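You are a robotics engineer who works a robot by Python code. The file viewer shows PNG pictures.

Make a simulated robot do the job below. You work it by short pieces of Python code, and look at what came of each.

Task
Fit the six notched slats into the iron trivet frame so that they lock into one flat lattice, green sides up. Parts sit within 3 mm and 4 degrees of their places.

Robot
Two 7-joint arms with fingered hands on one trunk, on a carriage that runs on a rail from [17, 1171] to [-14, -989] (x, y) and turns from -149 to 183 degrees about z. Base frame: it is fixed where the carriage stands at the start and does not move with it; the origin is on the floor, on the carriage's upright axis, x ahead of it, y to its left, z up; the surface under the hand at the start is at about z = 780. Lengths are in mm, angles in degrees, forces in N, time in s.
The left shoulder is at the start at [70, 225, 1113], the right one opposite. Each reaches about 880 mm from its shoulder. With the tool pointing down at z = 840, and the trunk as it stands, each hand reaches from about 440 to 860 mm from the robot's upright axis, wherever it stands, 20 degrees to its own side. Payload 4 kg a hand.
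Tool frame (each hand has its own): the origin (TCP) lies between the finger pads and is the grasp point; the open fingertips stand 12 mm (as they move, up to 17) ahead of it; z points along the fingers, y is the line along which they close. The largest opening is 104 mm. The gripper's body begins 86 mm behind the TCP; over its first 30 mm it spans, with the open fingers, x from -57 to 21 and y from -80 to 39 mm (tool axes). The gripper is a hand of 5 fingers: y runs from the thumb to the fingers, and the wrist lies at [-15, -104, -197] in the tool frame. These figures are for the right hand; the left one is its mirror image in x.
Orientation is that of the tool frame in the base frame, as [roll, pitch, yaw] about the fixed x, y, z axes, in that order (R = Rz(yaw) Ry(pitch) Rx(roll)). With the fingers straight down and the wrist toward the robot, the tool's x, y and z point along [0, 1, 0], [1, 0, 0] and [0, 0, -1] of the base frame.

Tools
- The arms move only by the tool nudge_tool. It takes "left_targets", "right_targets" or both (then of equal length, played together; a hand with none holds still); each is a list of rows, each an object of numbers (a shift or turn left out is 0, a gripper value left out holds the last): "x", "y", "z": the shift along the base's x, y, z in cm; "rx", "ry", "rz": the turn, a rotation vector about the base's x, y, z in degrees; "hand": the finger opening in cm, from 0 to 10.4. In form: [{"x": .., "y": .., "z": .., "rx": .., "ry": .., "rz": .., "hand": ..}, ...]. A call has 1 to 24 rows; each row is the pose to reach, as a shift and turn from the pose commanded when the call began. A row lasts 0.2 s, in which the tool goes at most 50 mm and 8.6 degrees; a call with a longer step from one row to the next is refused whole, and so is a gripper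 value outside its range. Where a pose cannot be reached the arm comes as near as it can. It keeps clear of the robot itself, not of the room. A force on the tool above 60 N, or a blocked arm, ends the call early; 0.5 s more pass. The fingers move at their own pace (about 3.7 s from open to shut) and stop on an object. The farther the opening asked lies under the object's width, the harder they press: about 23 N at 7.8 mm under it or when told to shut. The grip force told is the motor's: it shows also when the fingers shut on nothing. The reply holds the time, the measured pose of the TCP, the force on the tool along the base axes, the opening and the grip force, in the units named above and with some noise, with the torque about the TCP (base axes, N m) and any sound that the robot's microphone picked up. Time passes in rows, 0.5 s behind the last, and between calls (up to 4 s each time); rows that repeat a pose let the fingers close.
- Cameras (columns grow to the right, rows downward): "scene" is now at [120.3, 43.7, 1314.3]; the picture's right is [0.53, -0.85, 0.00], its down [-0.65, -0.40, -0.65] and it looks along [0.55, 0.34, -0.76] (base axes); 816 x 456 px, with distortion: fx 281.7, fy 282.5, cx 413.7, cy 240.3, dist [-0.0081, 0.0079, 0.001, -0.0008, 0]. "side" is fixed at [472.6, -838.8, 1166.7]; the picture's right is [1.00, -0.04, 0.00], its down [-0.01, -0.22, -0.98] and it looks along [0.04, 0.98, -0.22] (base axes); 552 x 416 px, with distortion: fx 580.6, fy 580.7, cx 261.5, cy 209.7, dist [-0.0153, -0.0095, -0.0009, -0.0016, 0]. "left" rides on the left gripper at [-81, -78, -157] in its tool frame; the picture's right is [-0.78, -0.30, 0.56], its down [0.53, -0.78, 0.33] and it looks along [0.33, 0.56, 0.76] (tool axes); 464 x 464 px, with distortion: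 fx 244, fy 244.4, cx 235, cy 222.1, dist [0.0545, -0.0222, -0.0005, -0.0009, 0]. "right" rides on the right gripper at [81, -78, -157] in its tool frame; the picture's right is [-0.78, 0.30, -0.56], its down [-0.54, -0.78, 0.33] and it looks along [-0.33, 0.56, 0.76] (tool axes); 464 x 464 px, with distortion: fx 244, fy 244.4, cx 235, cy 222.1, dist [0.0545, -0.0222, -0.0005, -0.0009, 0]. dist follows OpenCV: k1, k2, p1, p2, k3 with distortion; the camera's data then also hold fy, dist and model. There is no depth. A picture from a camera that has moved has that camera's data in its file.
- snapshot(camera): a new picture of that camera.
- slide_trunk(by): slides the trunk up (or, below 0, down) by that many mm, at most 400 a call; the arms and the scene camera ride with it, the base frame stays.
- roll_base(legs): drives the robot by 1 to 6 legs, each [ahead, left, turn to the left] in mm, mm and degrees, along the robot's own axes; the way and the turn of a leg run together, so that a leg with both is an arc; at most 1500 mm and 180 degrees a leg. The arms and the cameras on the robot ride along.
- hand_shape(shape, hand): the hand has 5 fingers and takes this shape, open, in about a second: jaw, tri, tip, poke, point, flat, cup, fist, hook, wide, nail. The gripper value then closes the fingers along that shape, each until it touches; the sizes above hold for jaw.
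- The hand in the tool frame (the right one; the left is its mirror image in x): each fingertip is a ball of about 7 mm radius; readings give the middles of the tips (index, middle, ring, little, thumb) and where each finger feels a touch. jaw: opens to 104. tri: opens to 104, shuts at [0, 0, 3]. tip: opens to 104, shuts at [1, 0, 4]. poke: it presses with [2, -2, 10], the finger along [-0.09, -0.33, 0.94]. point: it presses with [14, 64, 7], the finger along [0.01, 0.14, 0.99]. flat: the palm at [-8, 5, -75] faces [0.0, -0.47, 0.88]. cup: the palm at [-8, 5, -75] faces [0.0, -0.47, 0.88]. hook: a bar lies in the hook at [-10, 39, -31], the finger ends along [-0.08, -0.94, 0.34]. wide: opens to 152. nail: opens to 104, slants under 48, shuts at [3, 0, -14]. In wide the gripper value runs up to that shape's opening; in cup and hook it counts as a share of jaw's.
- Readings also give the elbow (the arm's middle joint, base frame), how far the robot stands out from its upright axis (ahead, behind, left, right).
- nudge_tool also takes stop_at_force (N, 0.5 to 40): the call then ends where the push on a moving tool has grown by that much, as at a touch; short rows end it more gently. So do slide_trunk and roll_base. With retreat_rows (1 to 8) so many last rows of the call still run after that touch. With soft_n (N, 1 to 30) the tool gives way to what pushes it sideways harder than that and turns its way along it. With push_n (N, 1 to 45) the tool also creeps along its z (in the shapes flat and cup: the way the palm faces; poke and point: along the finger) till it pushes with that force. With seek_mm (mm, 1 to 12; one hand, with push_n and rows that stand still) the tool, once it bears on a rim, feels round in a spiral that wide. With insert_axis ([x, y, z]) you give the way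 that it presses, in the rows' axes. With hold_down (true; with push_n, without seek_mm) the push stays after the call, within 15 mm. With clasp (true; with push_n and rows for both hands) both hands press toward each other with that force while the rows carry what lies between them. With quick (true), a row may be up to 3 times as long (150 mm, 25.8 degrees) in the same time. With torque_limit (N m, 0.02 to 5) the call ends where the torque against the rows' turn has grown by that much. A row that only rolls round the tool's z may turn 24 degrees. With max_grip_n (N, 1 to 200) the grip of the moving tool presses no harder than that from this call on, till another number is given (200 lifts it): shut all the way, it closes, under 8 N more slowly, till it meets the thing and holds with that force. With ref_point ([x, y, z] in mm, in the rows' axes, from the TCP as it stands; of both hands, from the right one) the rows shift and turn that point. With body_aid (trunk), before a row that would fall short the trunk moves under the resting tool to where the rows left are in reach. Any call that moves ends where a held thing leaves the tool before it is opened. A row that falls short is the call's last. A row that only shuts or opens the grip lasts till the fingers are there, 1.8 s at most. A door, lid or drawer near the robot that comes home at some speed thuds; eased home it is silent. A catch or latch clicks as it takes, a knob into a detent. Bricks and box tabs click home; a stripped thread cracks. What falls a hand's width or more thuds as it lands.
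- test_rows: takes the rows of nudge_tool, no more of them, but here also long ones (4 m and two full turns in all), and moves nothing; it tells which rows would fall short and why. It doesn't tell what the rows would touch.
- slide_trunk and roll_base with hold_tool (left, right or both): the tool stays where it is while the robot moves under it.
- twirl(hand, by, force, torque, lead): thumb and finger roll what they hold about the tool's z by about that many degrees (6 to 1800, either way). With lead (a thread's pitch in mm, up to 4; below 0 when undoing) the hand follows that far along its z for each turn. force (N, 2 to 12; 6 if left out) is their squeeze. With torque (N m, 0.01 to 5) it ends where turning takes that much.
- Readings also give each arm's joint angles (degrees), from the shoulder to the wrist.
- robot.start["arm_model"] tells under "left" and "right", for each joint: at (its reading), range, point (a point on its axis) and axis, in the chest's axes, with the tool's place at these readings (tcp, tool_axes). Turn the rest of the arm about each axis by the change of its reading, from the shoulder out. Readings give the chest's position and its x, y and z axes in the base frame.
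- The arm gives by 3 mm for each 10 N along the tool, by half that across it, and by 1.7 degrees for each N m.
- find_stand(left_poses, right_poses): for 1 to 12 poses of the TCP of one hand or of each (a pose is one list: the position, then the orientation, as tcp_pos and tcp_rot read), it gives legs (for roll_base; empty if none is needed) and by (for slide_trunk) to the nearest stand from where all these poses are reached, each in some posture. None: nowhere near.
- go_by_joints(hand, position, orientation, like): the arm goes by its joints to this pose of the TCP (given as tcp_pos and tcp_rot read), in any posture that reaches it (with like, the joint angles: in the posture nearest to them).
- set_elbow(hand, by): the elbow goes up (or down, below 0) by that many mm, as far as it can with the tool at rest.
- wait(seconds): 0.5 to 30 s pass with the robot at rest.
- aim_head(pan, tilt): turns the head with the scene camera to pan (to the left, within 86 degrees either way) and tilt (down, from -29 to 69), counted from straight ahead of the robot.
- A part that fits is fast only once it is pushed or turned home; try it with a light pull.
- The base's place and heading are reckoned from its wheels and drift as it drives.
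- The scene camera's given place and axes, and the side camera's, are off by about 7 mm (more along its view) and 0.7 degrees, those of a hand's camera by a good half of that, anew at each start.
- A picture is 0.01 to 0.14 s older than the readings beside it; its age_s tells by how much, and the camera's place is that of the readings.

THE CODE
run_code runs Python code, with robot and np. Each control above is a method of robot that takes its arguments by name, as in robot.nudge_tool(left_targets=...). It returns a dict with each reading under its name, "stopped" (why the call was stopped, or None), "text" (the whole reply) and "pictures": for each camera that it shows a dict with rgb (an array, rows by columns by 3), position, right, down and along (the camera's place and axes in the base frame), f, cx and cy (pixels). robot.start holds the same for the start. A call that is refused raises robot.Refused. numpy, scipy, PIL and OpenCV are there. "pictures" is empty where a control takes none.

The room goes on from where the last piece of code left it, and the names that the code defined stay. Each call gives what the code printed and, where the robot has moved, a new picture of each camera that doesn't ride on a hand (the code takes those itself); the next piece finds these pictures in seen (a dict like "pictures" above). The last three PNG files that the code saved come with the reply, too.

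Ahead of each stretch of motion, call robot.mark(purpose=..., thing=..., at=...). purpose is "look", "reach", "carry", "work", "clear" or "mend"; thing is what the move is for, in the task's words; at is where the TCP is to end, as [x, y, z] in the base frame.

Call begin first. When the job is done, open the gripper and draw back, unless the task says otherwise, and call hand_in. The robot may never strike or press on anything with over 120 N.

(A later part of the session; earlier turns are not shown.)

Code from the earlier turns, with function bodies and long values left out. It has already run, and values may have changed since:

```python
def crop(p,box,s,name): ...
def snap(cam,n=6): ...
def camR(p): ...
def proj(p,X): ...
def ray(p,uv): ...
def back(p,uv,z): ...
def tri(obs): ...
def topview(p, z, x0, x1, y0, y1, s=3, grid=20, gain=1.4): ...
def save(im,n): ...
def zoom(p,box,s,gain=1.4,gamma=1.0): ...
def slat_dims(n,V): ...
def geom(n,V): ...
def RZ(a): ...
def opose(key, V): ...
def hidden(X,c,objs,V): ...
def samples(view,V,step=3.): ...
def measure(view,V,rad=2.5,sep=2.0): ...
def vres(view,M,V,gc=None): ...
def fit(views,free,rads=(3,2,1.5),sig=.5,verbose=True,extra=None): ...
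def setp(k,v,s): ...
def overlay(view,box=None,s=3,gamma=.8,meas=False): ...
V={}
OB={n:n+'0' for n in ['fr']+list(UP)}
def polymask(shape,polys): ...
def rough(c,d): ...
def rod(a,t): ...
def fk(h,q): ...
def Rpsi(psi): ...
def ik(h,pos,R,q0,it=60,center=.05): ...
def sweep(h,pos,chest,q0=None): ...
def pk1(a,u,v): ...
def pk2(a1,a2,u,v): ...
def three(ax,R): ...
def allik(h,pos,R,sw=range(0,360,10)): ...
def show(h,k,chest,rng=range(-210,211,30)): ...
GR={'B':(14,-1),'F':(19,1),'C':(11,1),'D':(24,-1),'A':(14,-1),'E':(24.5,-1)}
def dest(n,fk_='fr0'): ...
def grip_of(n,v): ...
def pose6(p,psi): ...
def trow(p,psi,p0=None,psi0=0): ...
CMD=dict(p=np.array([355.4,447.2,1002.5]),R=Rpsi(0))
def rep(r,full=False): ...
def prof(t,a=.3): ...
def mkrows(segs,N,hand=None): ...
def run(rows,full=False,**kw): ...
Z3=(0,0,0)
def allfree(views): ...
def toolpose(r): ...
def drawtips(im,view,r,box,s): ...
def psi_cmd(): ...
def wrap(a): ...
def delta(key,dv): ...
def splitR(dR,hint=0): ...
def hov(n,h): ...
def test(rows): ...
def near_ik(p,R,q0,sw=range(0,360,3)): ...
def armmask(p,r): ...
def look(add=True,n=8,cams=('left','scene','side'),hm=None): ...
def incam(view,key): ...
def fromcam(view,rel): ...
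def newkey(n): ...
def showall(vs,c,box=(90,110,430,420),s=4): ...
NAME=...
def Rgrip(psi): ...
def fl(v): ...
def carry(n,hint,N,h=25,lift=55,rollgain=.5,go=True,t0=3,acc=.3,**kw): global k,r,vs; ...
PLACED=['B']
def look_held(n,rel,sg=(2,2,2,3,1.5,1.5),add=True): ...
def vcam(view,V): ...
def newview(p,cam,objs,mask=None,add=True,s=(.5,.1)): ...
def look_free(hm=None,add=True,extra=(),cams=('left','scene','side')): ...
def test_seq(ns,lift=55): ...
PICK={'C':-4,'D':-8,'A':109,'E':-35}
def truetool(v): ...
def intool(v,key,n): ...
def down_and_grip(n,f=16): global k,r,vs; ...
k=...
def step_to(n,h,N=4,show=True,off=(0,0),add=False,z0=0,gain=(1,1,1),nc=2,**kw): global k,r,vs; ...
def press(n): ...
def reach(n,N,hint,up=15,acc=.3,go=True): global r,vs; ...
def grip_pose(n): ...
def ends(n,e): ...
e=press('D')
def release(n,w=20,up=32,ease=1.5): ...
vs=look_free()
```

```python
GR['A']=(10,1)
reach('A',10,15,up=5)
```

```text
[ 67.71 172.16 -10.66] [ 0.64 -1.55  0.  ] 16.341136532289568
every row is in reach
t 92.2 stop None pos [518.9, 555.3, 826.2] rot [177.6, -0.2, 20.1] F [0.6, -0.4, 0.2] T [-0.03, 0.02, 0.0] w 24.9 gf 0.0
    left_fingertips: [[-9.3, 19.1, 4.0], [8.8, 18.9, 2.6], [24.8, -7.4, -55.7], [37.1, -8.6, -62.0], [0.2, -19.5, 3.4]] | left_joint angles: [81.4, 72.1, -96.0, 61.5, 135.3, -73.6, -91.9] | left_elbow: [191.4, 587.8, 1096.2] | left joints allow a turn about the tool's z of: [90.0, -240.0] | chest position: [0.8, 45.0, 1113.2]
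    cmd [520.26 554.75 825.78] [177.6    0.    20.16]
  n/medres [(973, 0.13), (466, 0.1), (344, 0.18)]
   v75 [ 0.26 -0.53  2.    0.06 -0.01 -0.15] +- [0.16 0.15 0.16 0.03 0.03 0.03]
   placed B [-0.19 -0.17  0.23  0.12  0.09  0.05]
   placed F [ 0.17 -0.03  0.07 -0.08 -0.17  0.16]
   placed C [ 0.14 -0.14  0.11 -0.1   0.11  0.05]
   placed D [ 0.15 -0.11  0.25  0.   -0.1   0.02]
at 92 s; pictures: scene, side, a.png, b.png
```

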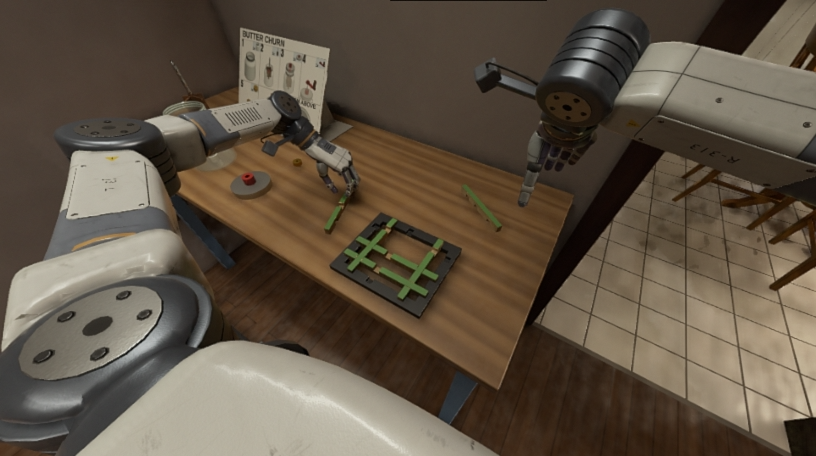

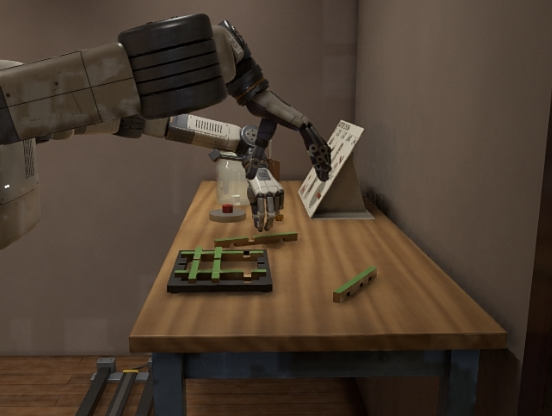

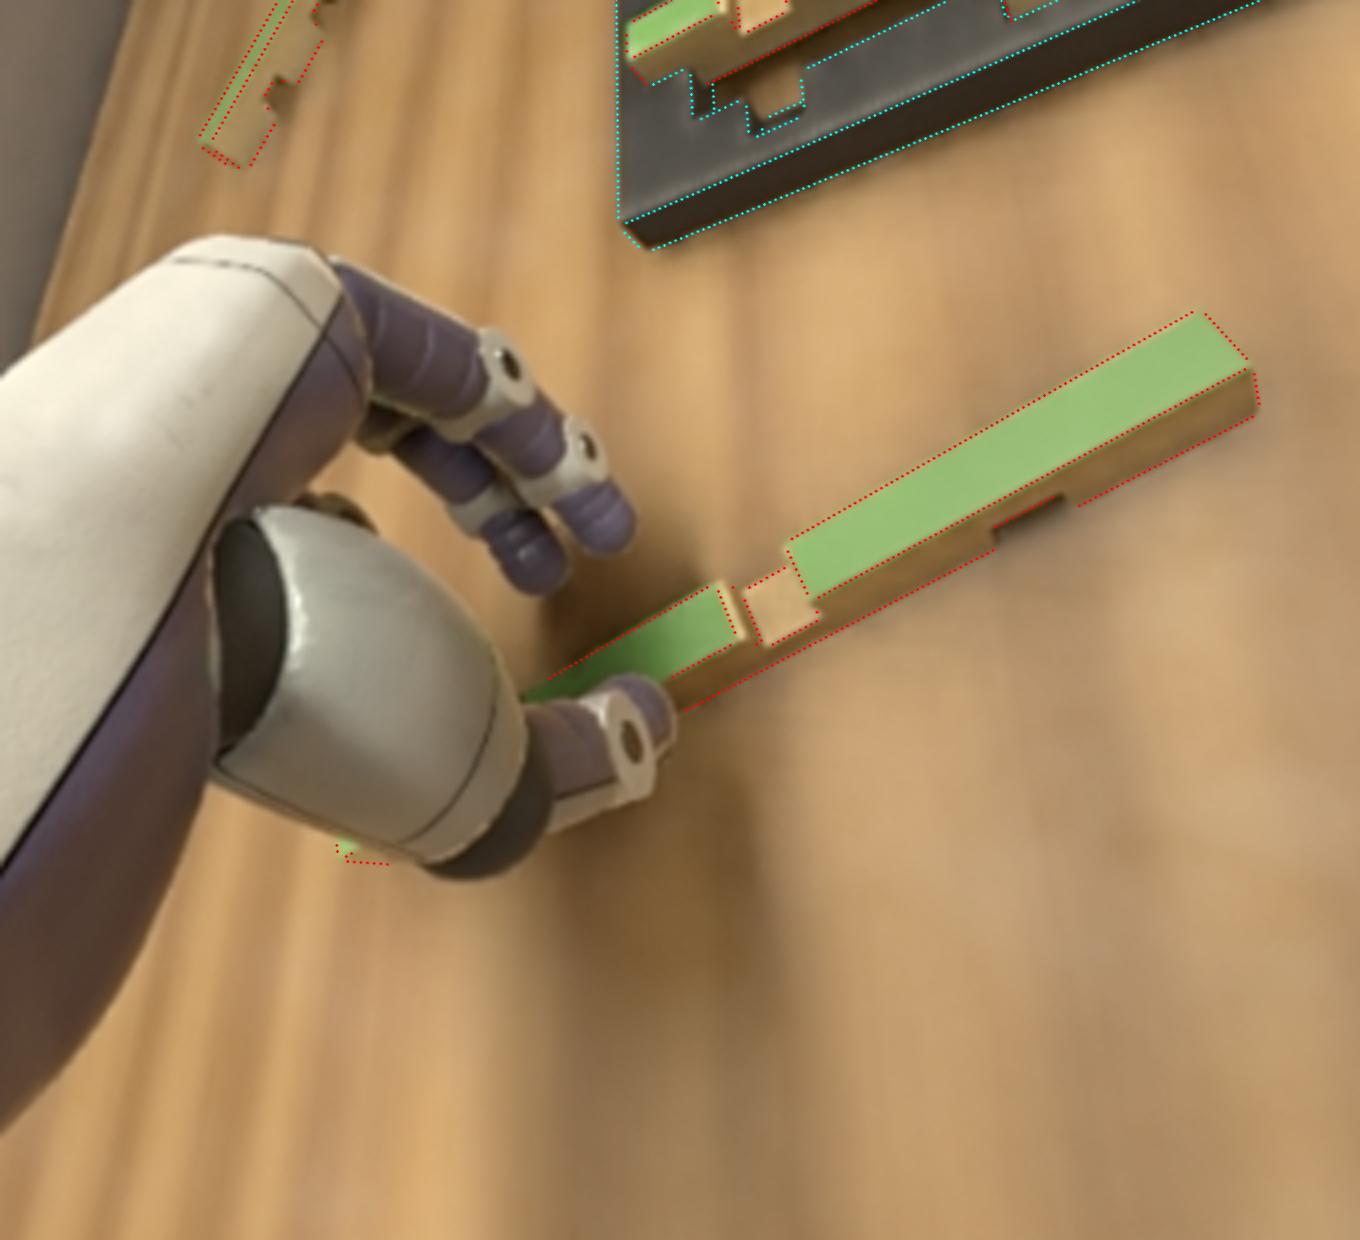

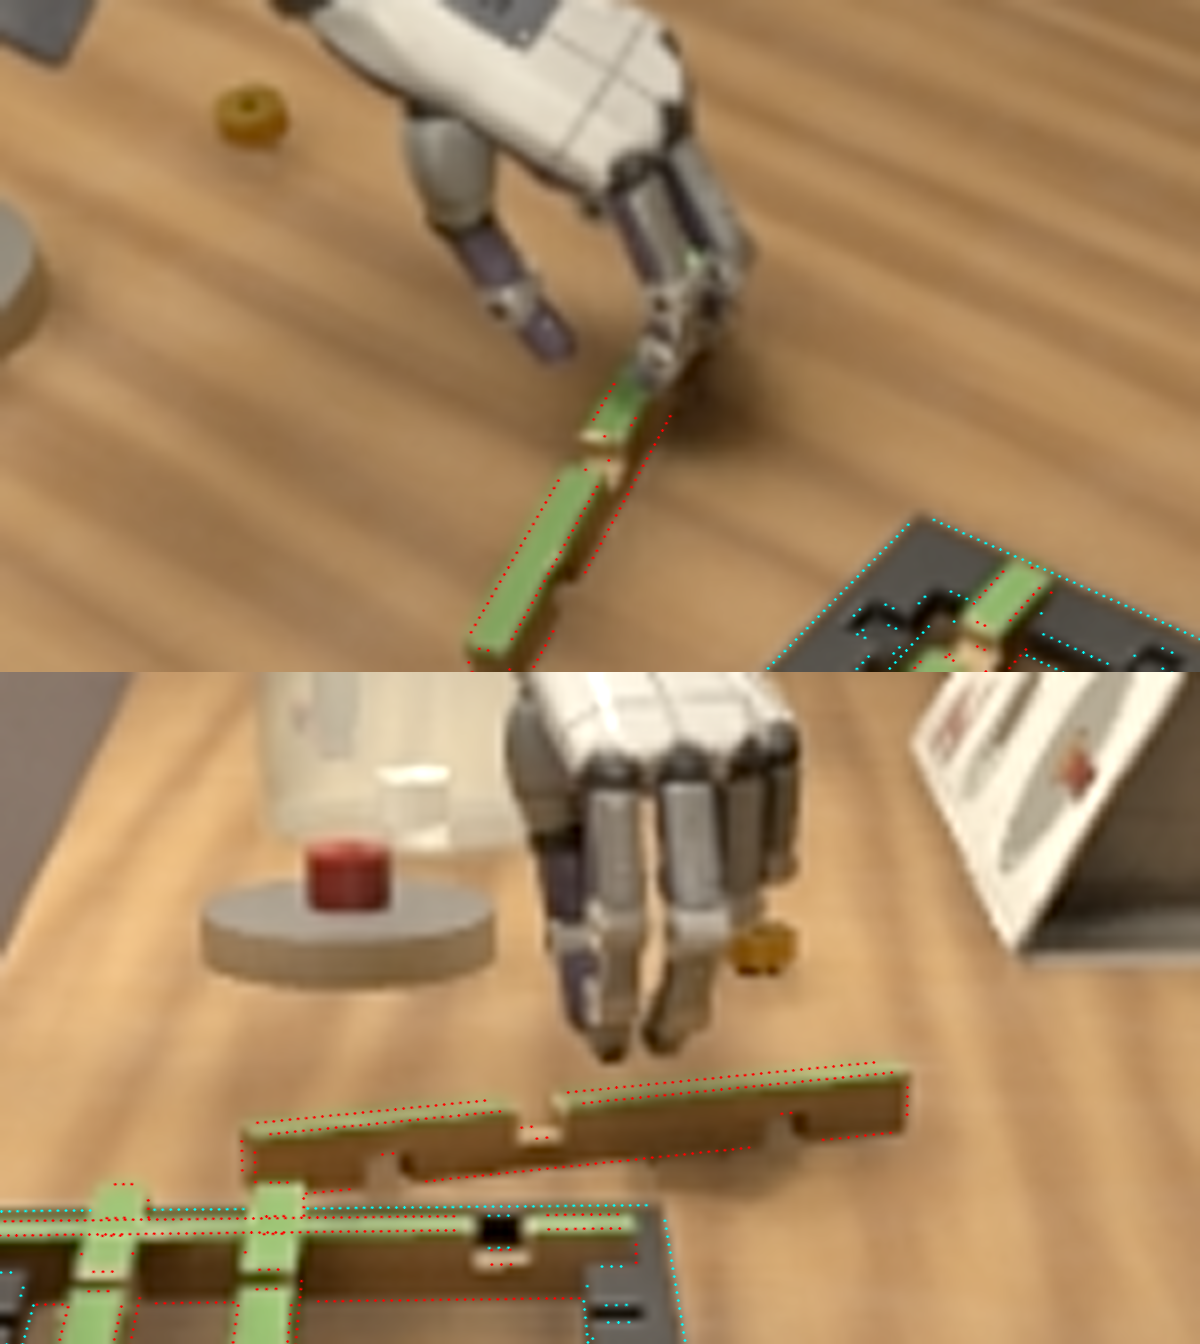

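```python
down_and_grip('A')
```

```text
[  0.25  -0.13 -28.62] [-0. -0. -0.]
t 93.7 stop None pos [519.0, 556.7, 798.9] rot [177.6, -0.1, 20.1] F [0.1, -0.2, -0.2] T [0.03, -0.03, -0.02] w 24.9 gf 0.0
    left_fingertips: [[-9.3, 19.1, 4.0], [8.8, 18.9, 2.6], [24.8, -7.4, -55.7], [37.1, -8.6, -62.0], [0.2, -19.5, 3.4]] | left_joint angles: [77.3, 70.8, -95.6, 59.5, 136.9, -71.5, -95.0] | left_elbow: [195.0, 586.0, 1079.8] | left joints allow a turn about the tool's z of: [90.0, -60.0] | chest position: [0.7, 45.0, 1113.2]
    cmd [520.26 554.75 797.78] [177.6    0.    20.16]
t 95.5 stop None pos [518.9, 556.9, 798.8] rot [177.6, -0.1, 20.2] F [-0.5, 0.1, 0.6] T [0.03, -0.01, 0.0] w 9.6 gf 15.9
    left_mean force: [0.01, -0.14, -0.01] | left_fingertips: [[-8.5, 10.2, 4.6], [9.3, 11.2, 3.1], [25.3, -6.8, -61.8], [35.0, -8.1, -67.2], [-0.5, -13.5, 2.8]] | left_touch: [[-8.7, 4.9, 4.2], [10.3, 6.2, 2.6], -, -, [0.0, -8.5, 3.0]] | left_joint angles: [77.3, 70.8, -95.6, 59.5, 136.9, -71.5, -95.0] | left_elbow: [195.0, 586.0, 1079.8] | left joints allow a turn about the tool's z of: [90.0, -60.0] | chest position: [0.8, 45.0, 1113.2]
    cmd [520.26 554.75 797.78] [177.6    0.    20.16]
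was [511.01 550.94   0.     0.     0.    18.96]
  n/medres [(726, 0.18), (444, 0.1), (333, 0.17)]
   A94 [511.12 552.34   0.08   2.42  -0.06  18.09] +- [0.23 0.53 0.18 1.68 0.13 0.16]
   v77 [-0.15  0.51  0.53  0.05 -0.08 -0.04] +- [0.21 0.16 0.16 0.03 0.03 0.03]
   v78 [ 0.03 -0.22  0.3  -0.01  0.01 -0.01] +- [0.44 0.44 0.35 0.04 0.04 0.06]
in tool [1.05 1.53 4.04]
at 95 s; pictures: scene, side, a.png, b.png
```

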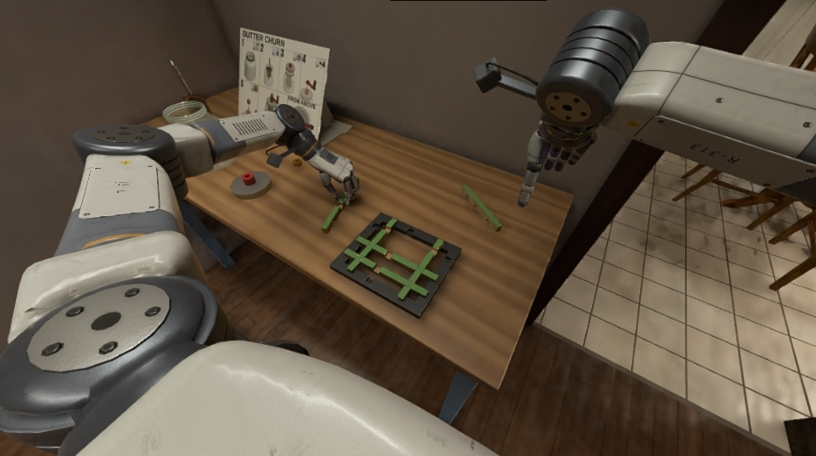

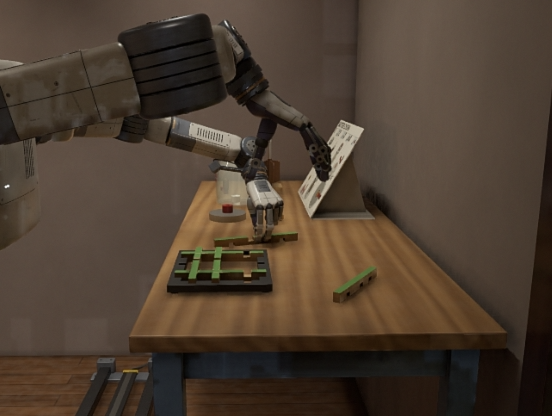

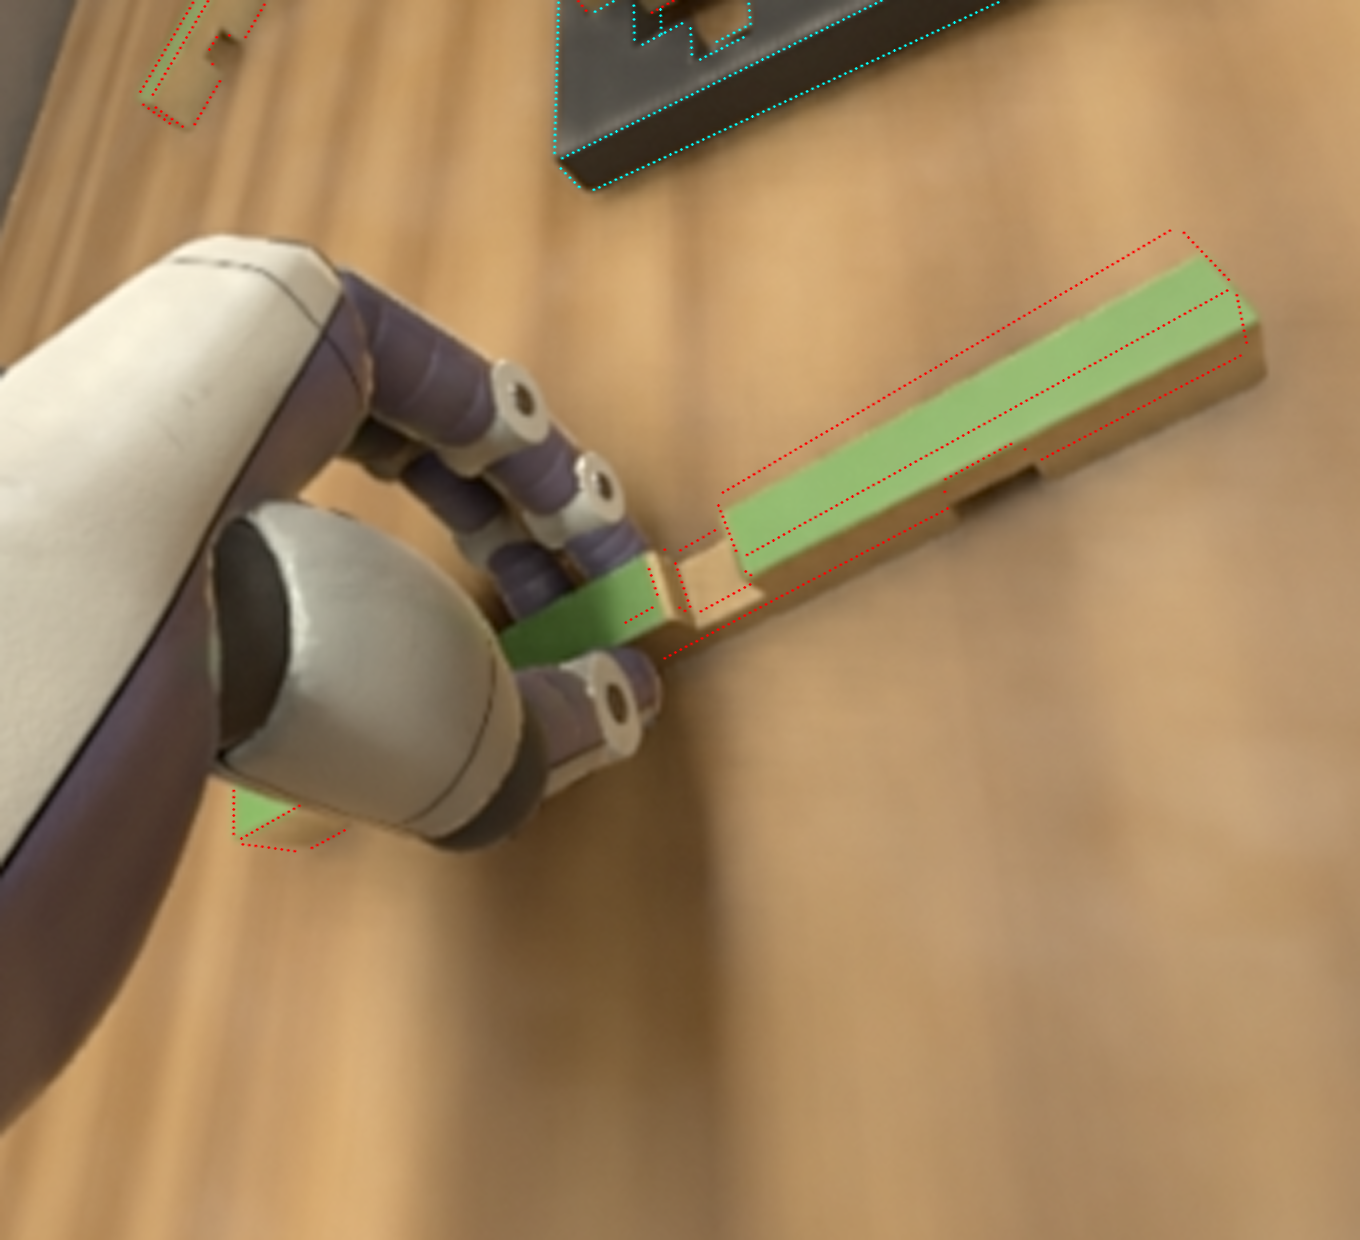

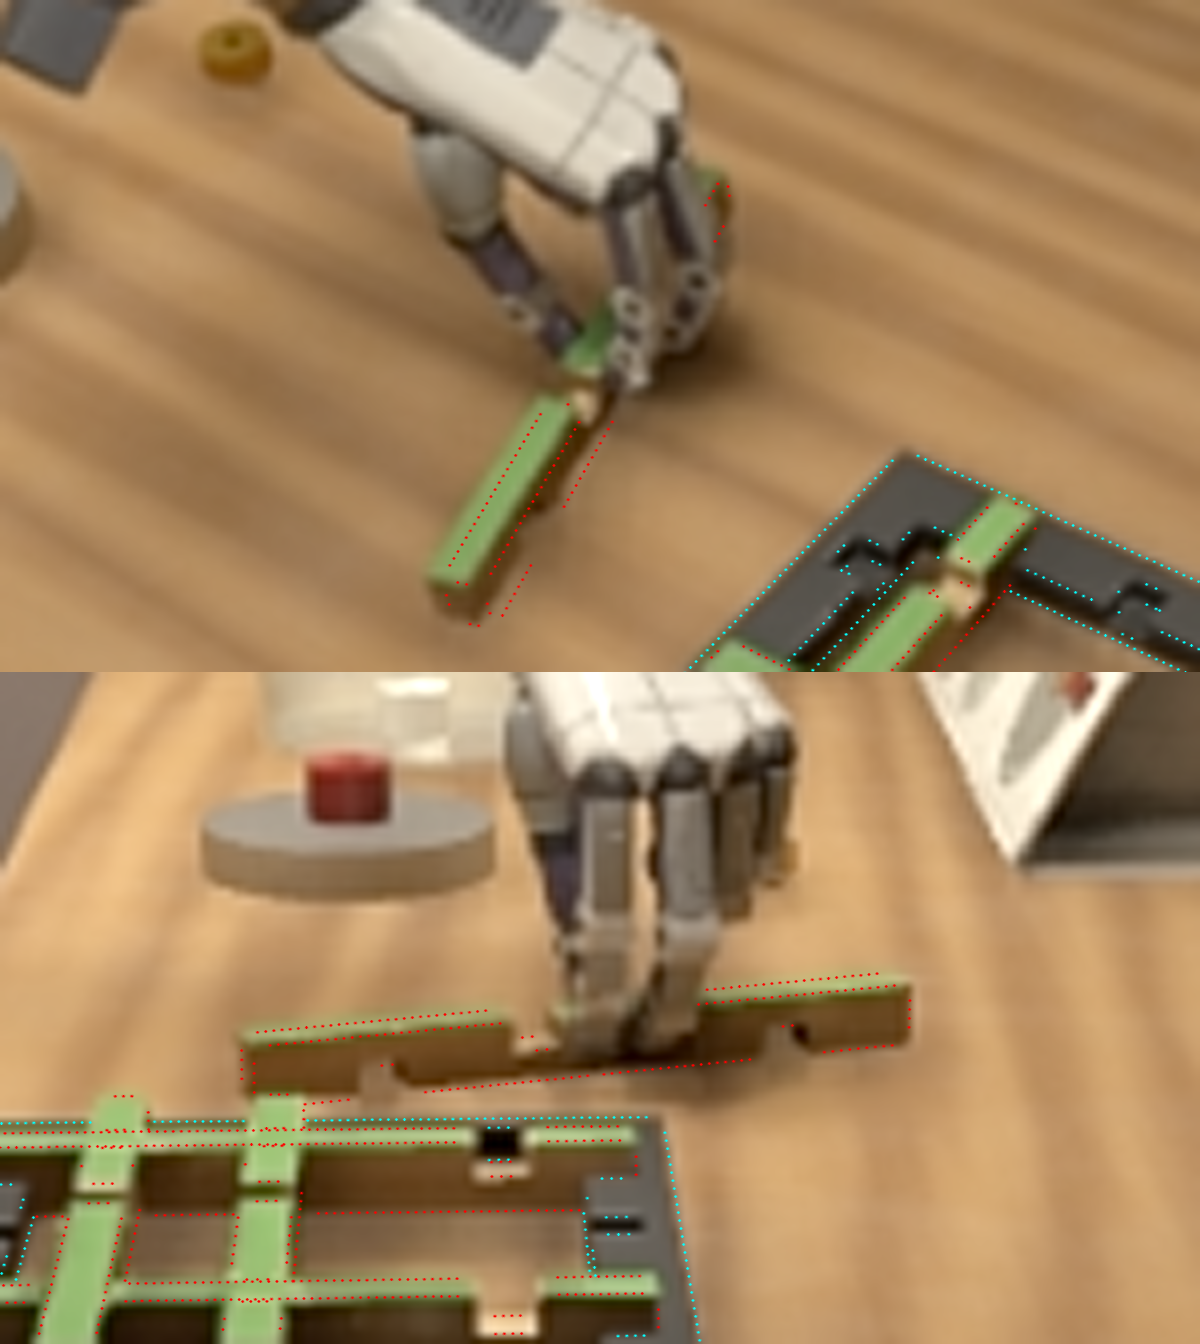

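```python
V[k][3]=0
fit(vs[:1],[k],rads=(12,8,5,3),verbose=False);fit(vs,[k,vs[0]['ck'][1]],rads=(2,1.5,1.2));showall(vs,CMD['p']);print(intool(vs[0],k,'A'))
def look_held(n,rel,sg=(2,2,2,3,1.5,1.5),add=True):
    k=newkey(n);OB[n]=k;ks=[]
    for m in PLACED:
        if m!=n: km=newkey(m);setp(km,np.r_[V[OB[m]][:2],8.9,0,0,V[OB[m]][5]],[.5,.5,.3,.5,.15,.2]);OB[m]=km;ks.append(km)
    vs=look(add);setp(k,fromcam(vs[0],rel),sg);print('pred',V[k])
    fit(vs[:1],[vs[0]['ck'][1]],rads=(3,),verbose=False);setp(k,fromcam(vs[0],rel),sg)
    fit(vs[:1],[k],rads=(8,5),verbose=False)
    fit(vs,[k,vs[0]['ck'][1],vs[1]['ck'][1]]+ks,rads=(3,2,1.5,1.2),verbose=[k,vs[0]['ck'][1]])
    for m in PLACED: print('   placed',m,V[OB[m]]-hov(m,0))
    return vs,k
```

```text
n/medres [(878, 0.15), (460, 0.1), (334, 0.17)]
   A94 [510.48 554.46  -0.06   0.53  -0.12  16.36] +- [0.14 0.17 0.15 0.32 0.11 0.08]
   v77 [-0.11  0.47  0.59  0.05 -0.07 -0.04] +- [0.2  0.16 0.15 0.03 0.03 0.03]
[ 1.19 -0.88  4.02]
at 95 s; pictures: a.png, b.png
```

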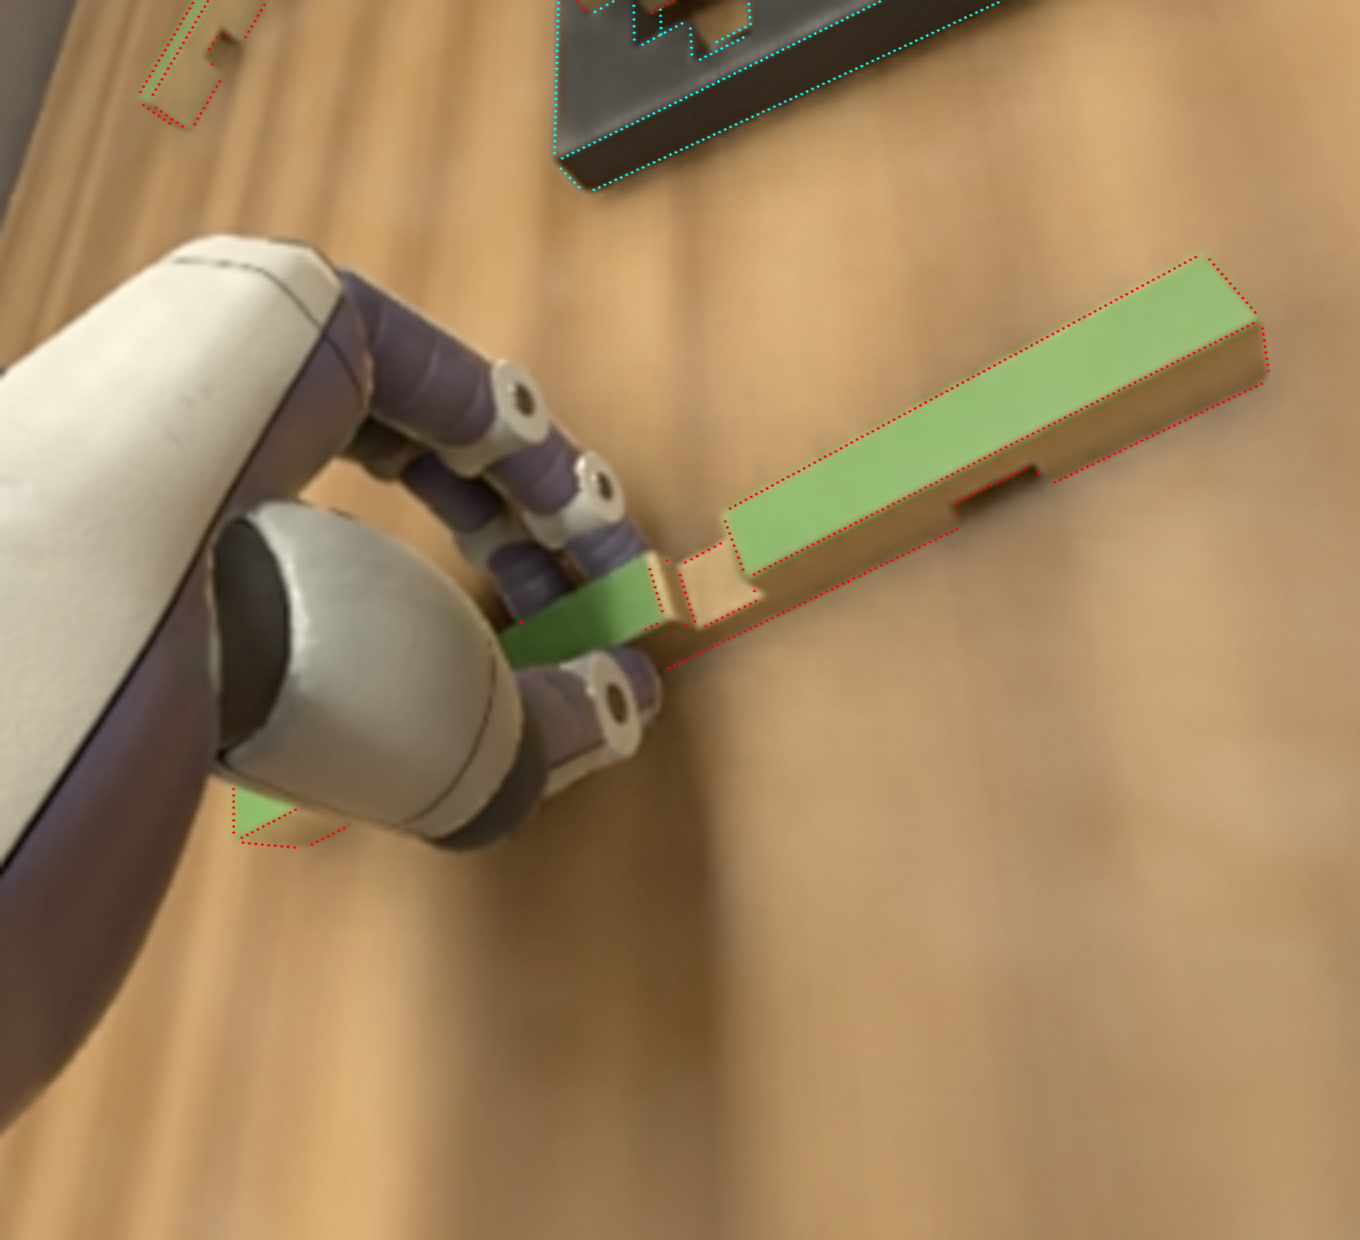

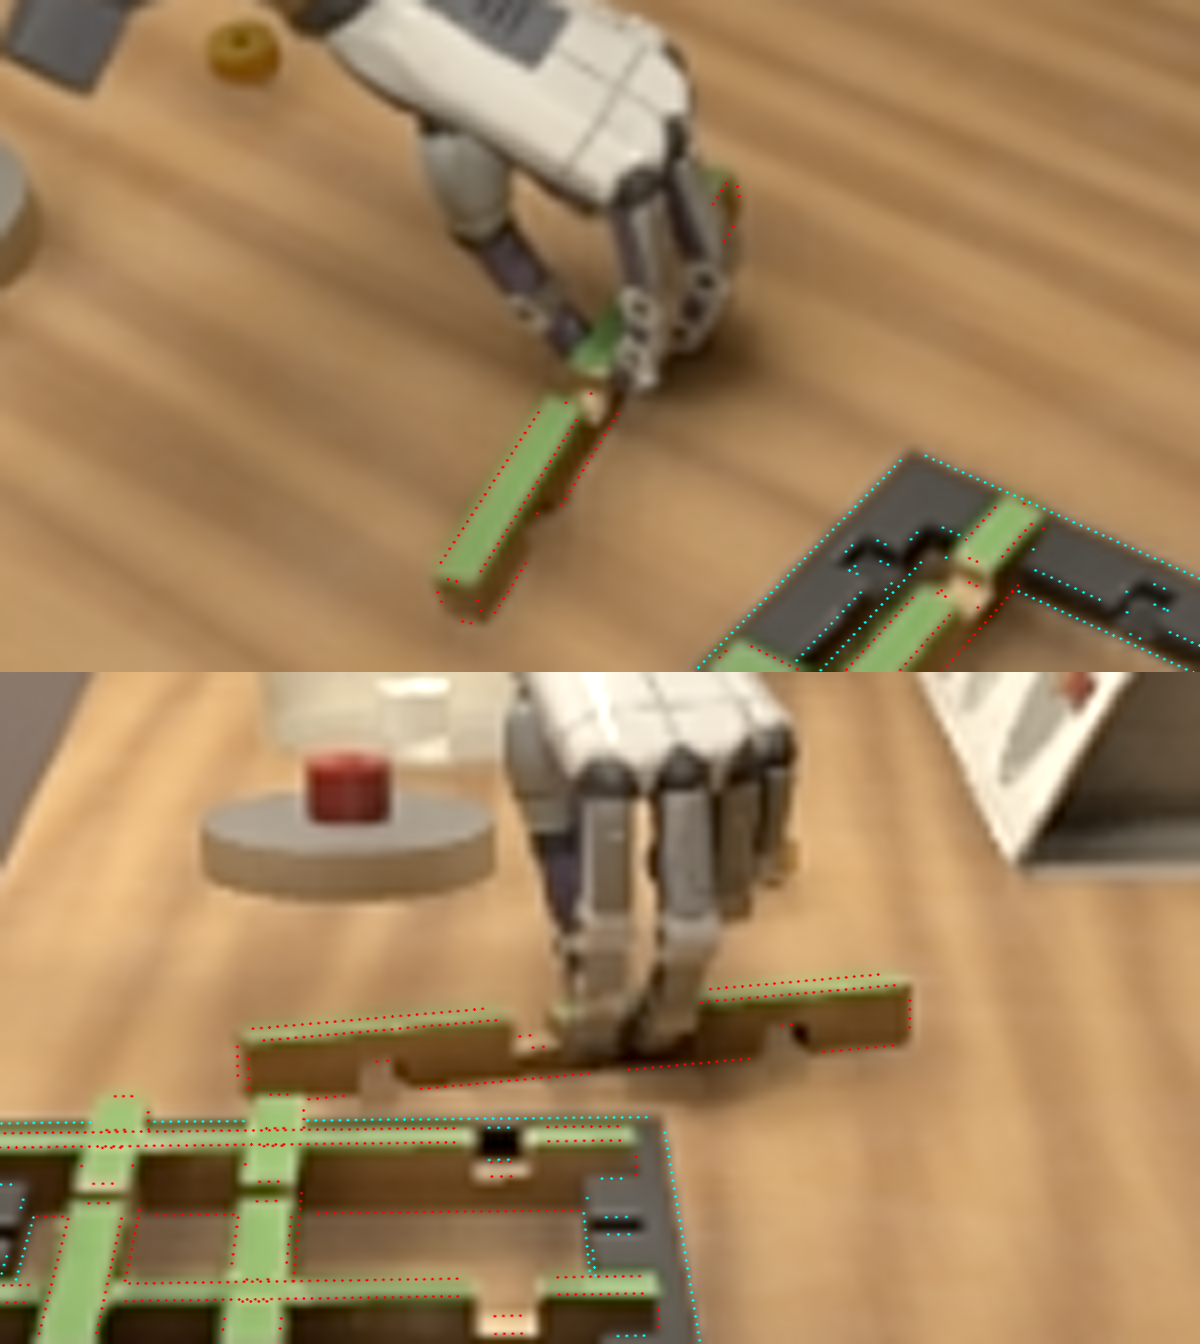

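```python
CMD['p']=truetool(vs[0])[0]
carry('A',-107,23,h=26,lift=58,acc=.25)
```

```text
[ -36.49 -246.42   34.77] [-0.29  0.04 -0.  ] -106.35564594568092
every row is in reach
t 100.4 stop None pos [481.1, 308.3, 832.2] rot [177.2, 0.1, -86.6] F [0.0, 0.0, -0.6] T [-0.01, -0.01, -0.01] w 9.6 gf 16.0
    left_fingertips: [[-8.2, 9.4, 4.4], [9.3, 11.2, 3.1], [24.9, -5.1, -65.3], [37.0, -4.9, -69.3], [-0.5, -13.5, 2.8]] | left_touch: [[-8.3, 6.0, 3.9], [9.8, 5.6, 2.5], -, -, [0.0, -7.7, 3.0]] | left_joint angles: [85.6, 41.2, -98.9, 79.3, 115.5, -107.7, -136.7] | left_elbow: [338.2, 478.4, 1095.5] | left joints allow a turn about the tool's z of: [50.0, -280.0] | chest position: [1.8, 43.6, 1116.7]
    cmd [482.72 309.64 832.46] [177.34   0.13 -86.19]
pred [483.62 318.13  34.88   0.08   0.13 -90.25]
  n/medres [(955, 0.1), (397, 0.1), (270, 0.13)]
   A95 [483.4  317.11  34.81  -1.45  -0.53 -89.43] +- [0.15 0.12 0.19 0.35 0.13 0.08]
   v79 [-0.26  0.93 -0.08 -0.03  0.06 -0.08] +- [0.24 0.14 0.07 0.03 0.05 0.03]
   placed B [-0.15 -0.26  0.11 -0.21 -0.02  0.  ]
   placed F [ 0.17 -0.04  0.27  0.19 -0.02  0.16]
   placed C [-0.07 -0.13  0.12 -0.4   0.    0.  ]
   placed D [ 0.35 -0.28  0.2   0.22 -0.02  0.03]
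err [-0.16 -1.4  26.08 -1.45 -0.53  0.57]
at 100 s; pictures: scene, side, a.png, b.png
```

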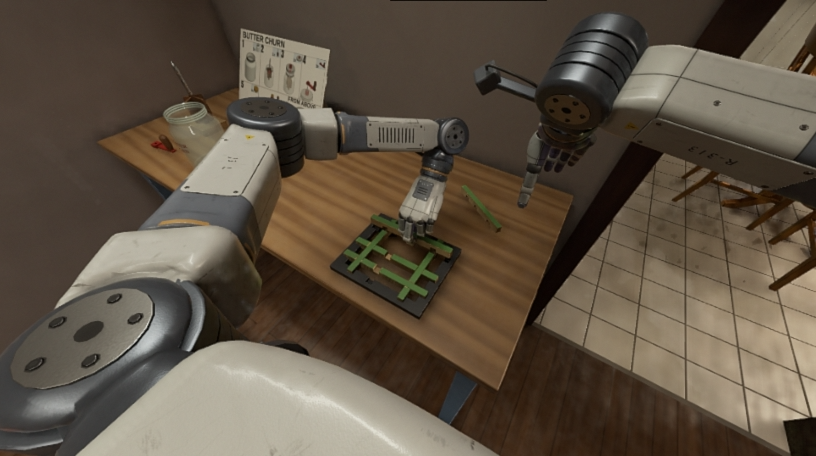

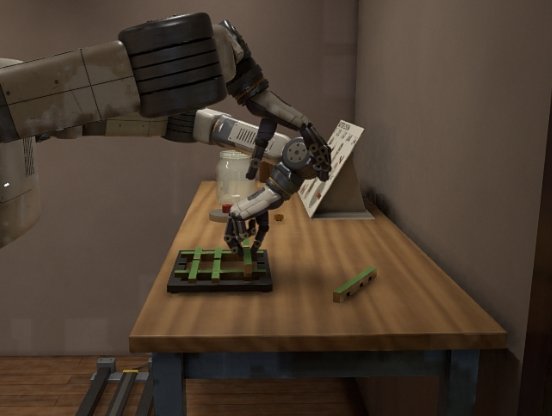

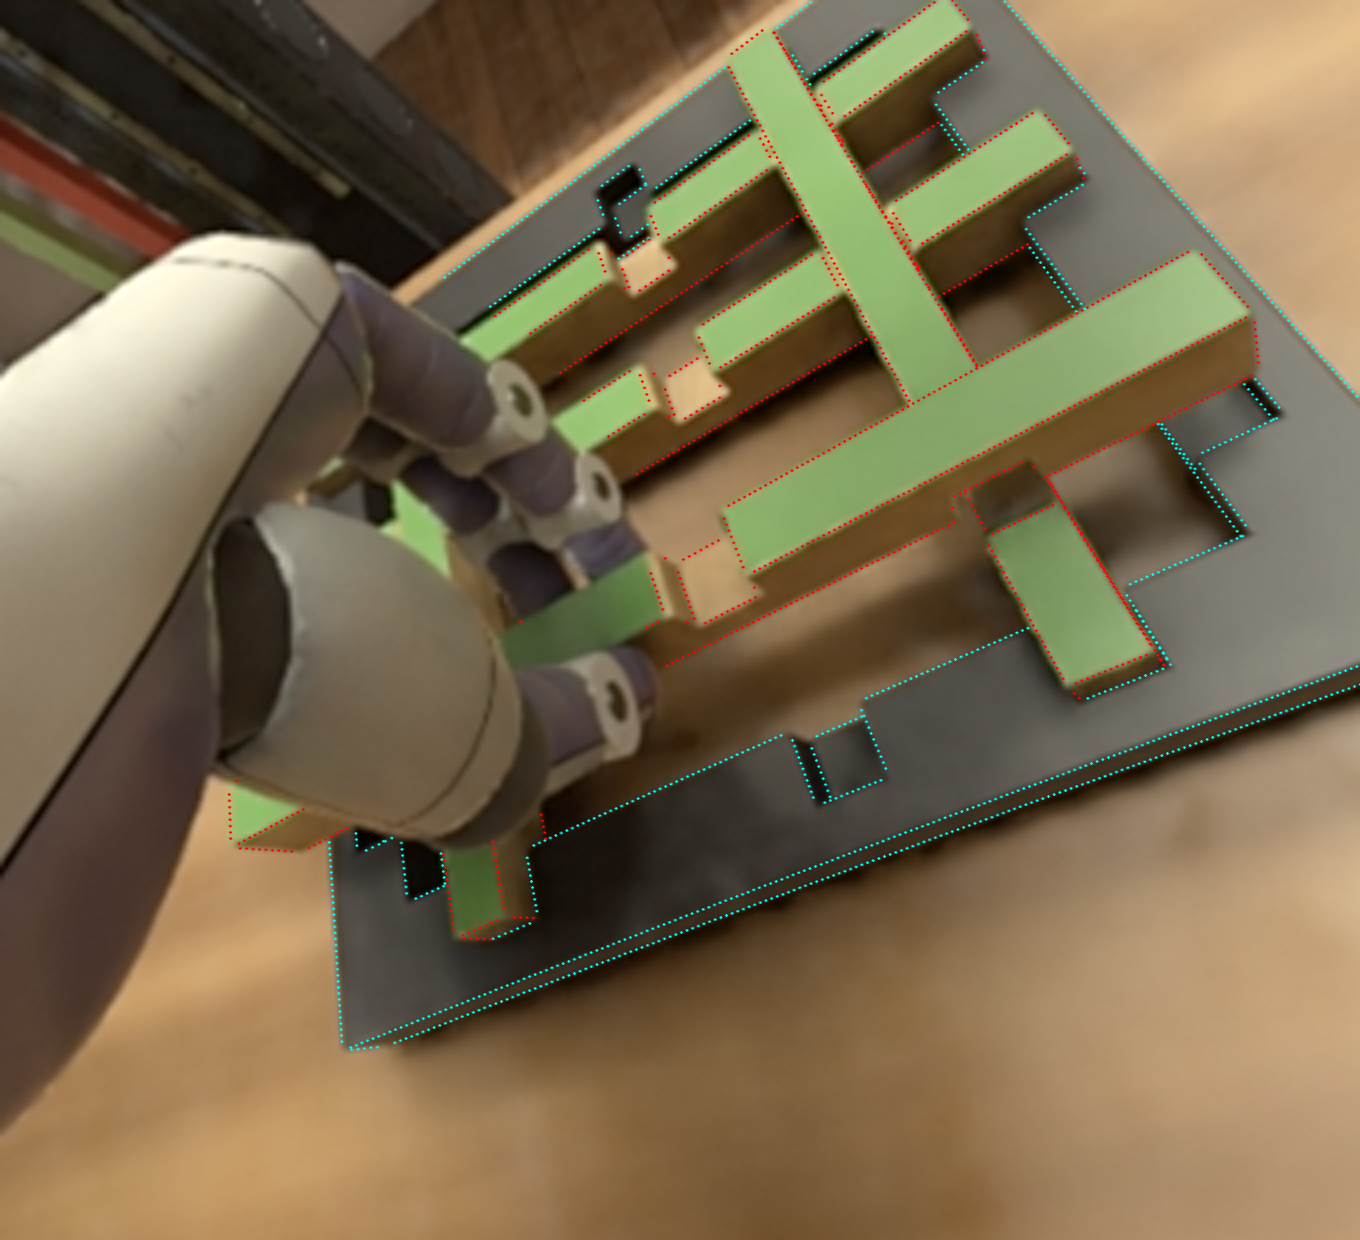

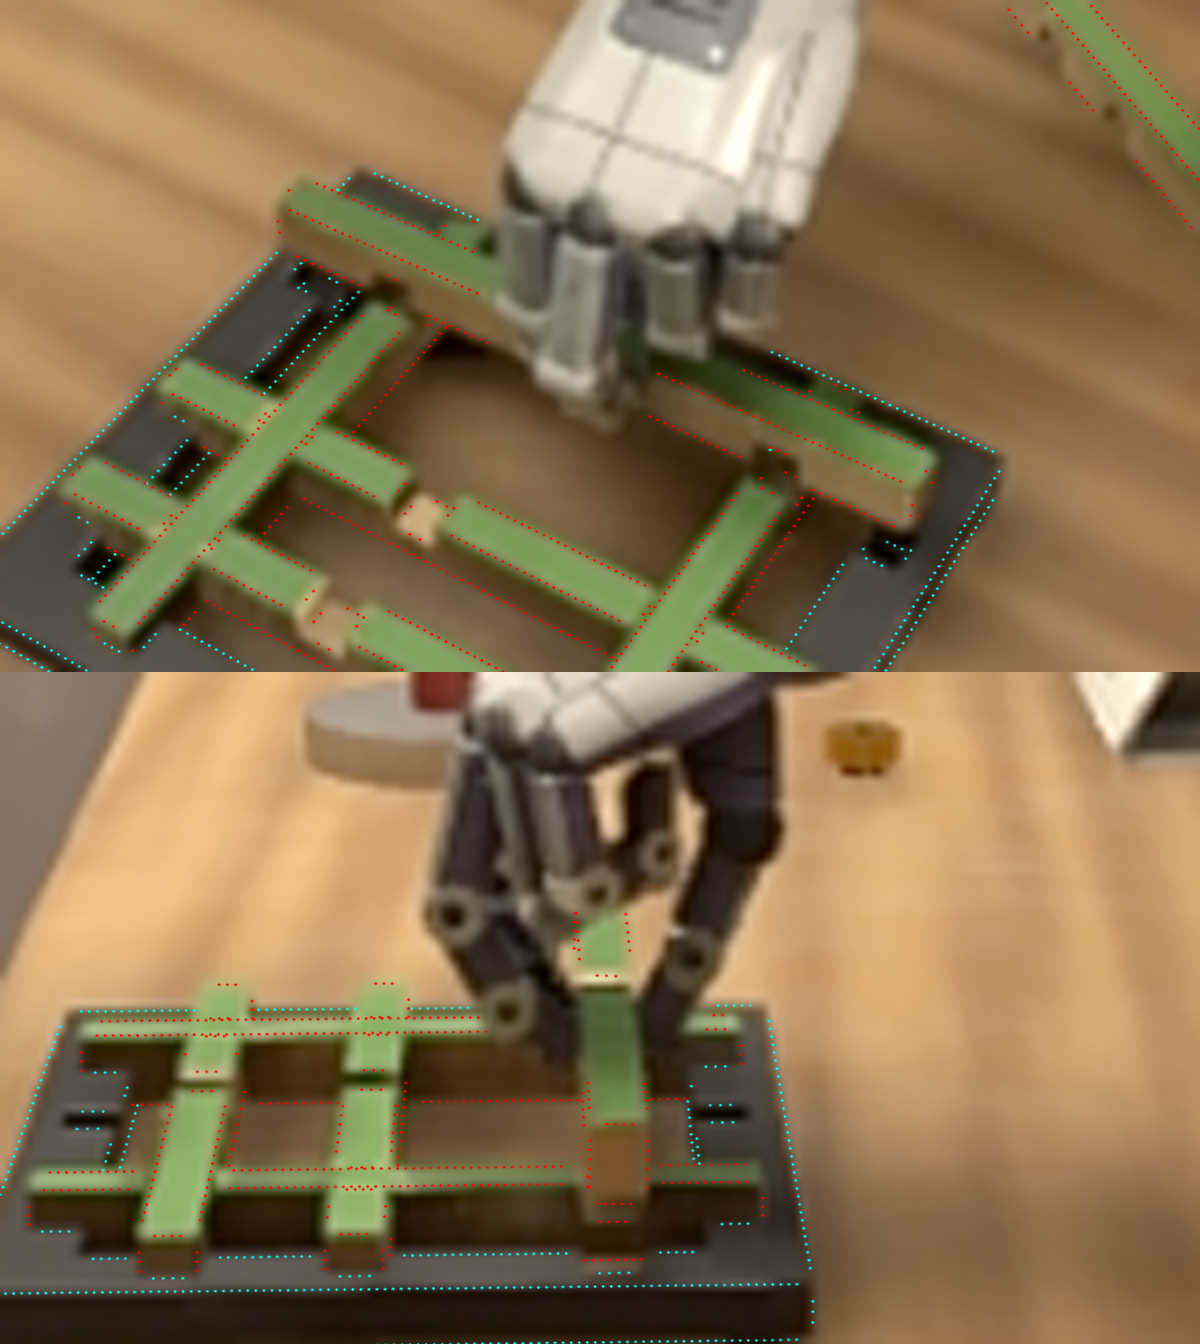

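```python
e=step_to('A',12,7,z0=1,gain=(.8,.8,1),stop_at_force=3,add=True);ends('A',e)
```

```text
move [ -0.27   1.27 -14.15] [ 0.43 -1.15 -0.57]
t 102.2 stop None pos [482.3, 311.5, 820.8] rot [178.3, 0.8, -87.0] F [-0.1, -0.2, 0.2] T [0.01, 0.01, 0.01] w 9.6 gf 15.7
    left_fingertips: [[-8.2, 9.4, 4.4], [9.3, 11.2, 3.1], [24.9, -5.1, -65.3], [37.0, -4.9, -69.3], [-0.5, -13.5, 2.8]] | left_touch: [[-8.2, 5.0, 4.3], [9.2, 6.0, 3.6], -, -, [0.5, -8.2, 3.2]] | left_joint angles: [84.5, 41.4, -99.1, 79.7, 113.5, -106.3, -137.1] | left_elbow: [339.2, 480.1, 1089.3] | left joints allow a turn about the tool's z of: [50.0, -280.0] | chest position: [1.7, 43.6, 1116.7]
    cmd [483.13 309.72 818.46] [178.52   0.49 -86.75]
pred [482.55 320.87  22.18  -0.36   0.29 -89.92]
  n/medres [(948, 0.11), (385, 0.1), (260, 0.14)]
   A100 [483.78 319.81  22.15  -0.06   0.17 -89.93] +- [0.2  0.12 0.2  0.48 0.13 0.08]
   v81 [-0.09  1.3  -0.23  0.03  0.11 -0.09] +- [0.23 0.13 0.07 0.03 0.05 0.03]
   placed B [ 0.04 -0.32  0.06 -0.26  0.02 -0.03]
   placed F [ 0.35 -0.07  0.23  0.19 -0.    0.17]
   placed C [ 0.1  -0.25  0.1  -0.55 -0.01 -0.06]
   placed D [ 0.62 -0.32  0.15  0.14 -0.05  0.  ]
err [ 0.22  1.31 13.42 -0.06  0.17  0.07]
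end side errors 0.09 0.36 along 1.31 end heights 13.7 13.1
at 102 s; pictures: scene, side, a.png, b.png
```

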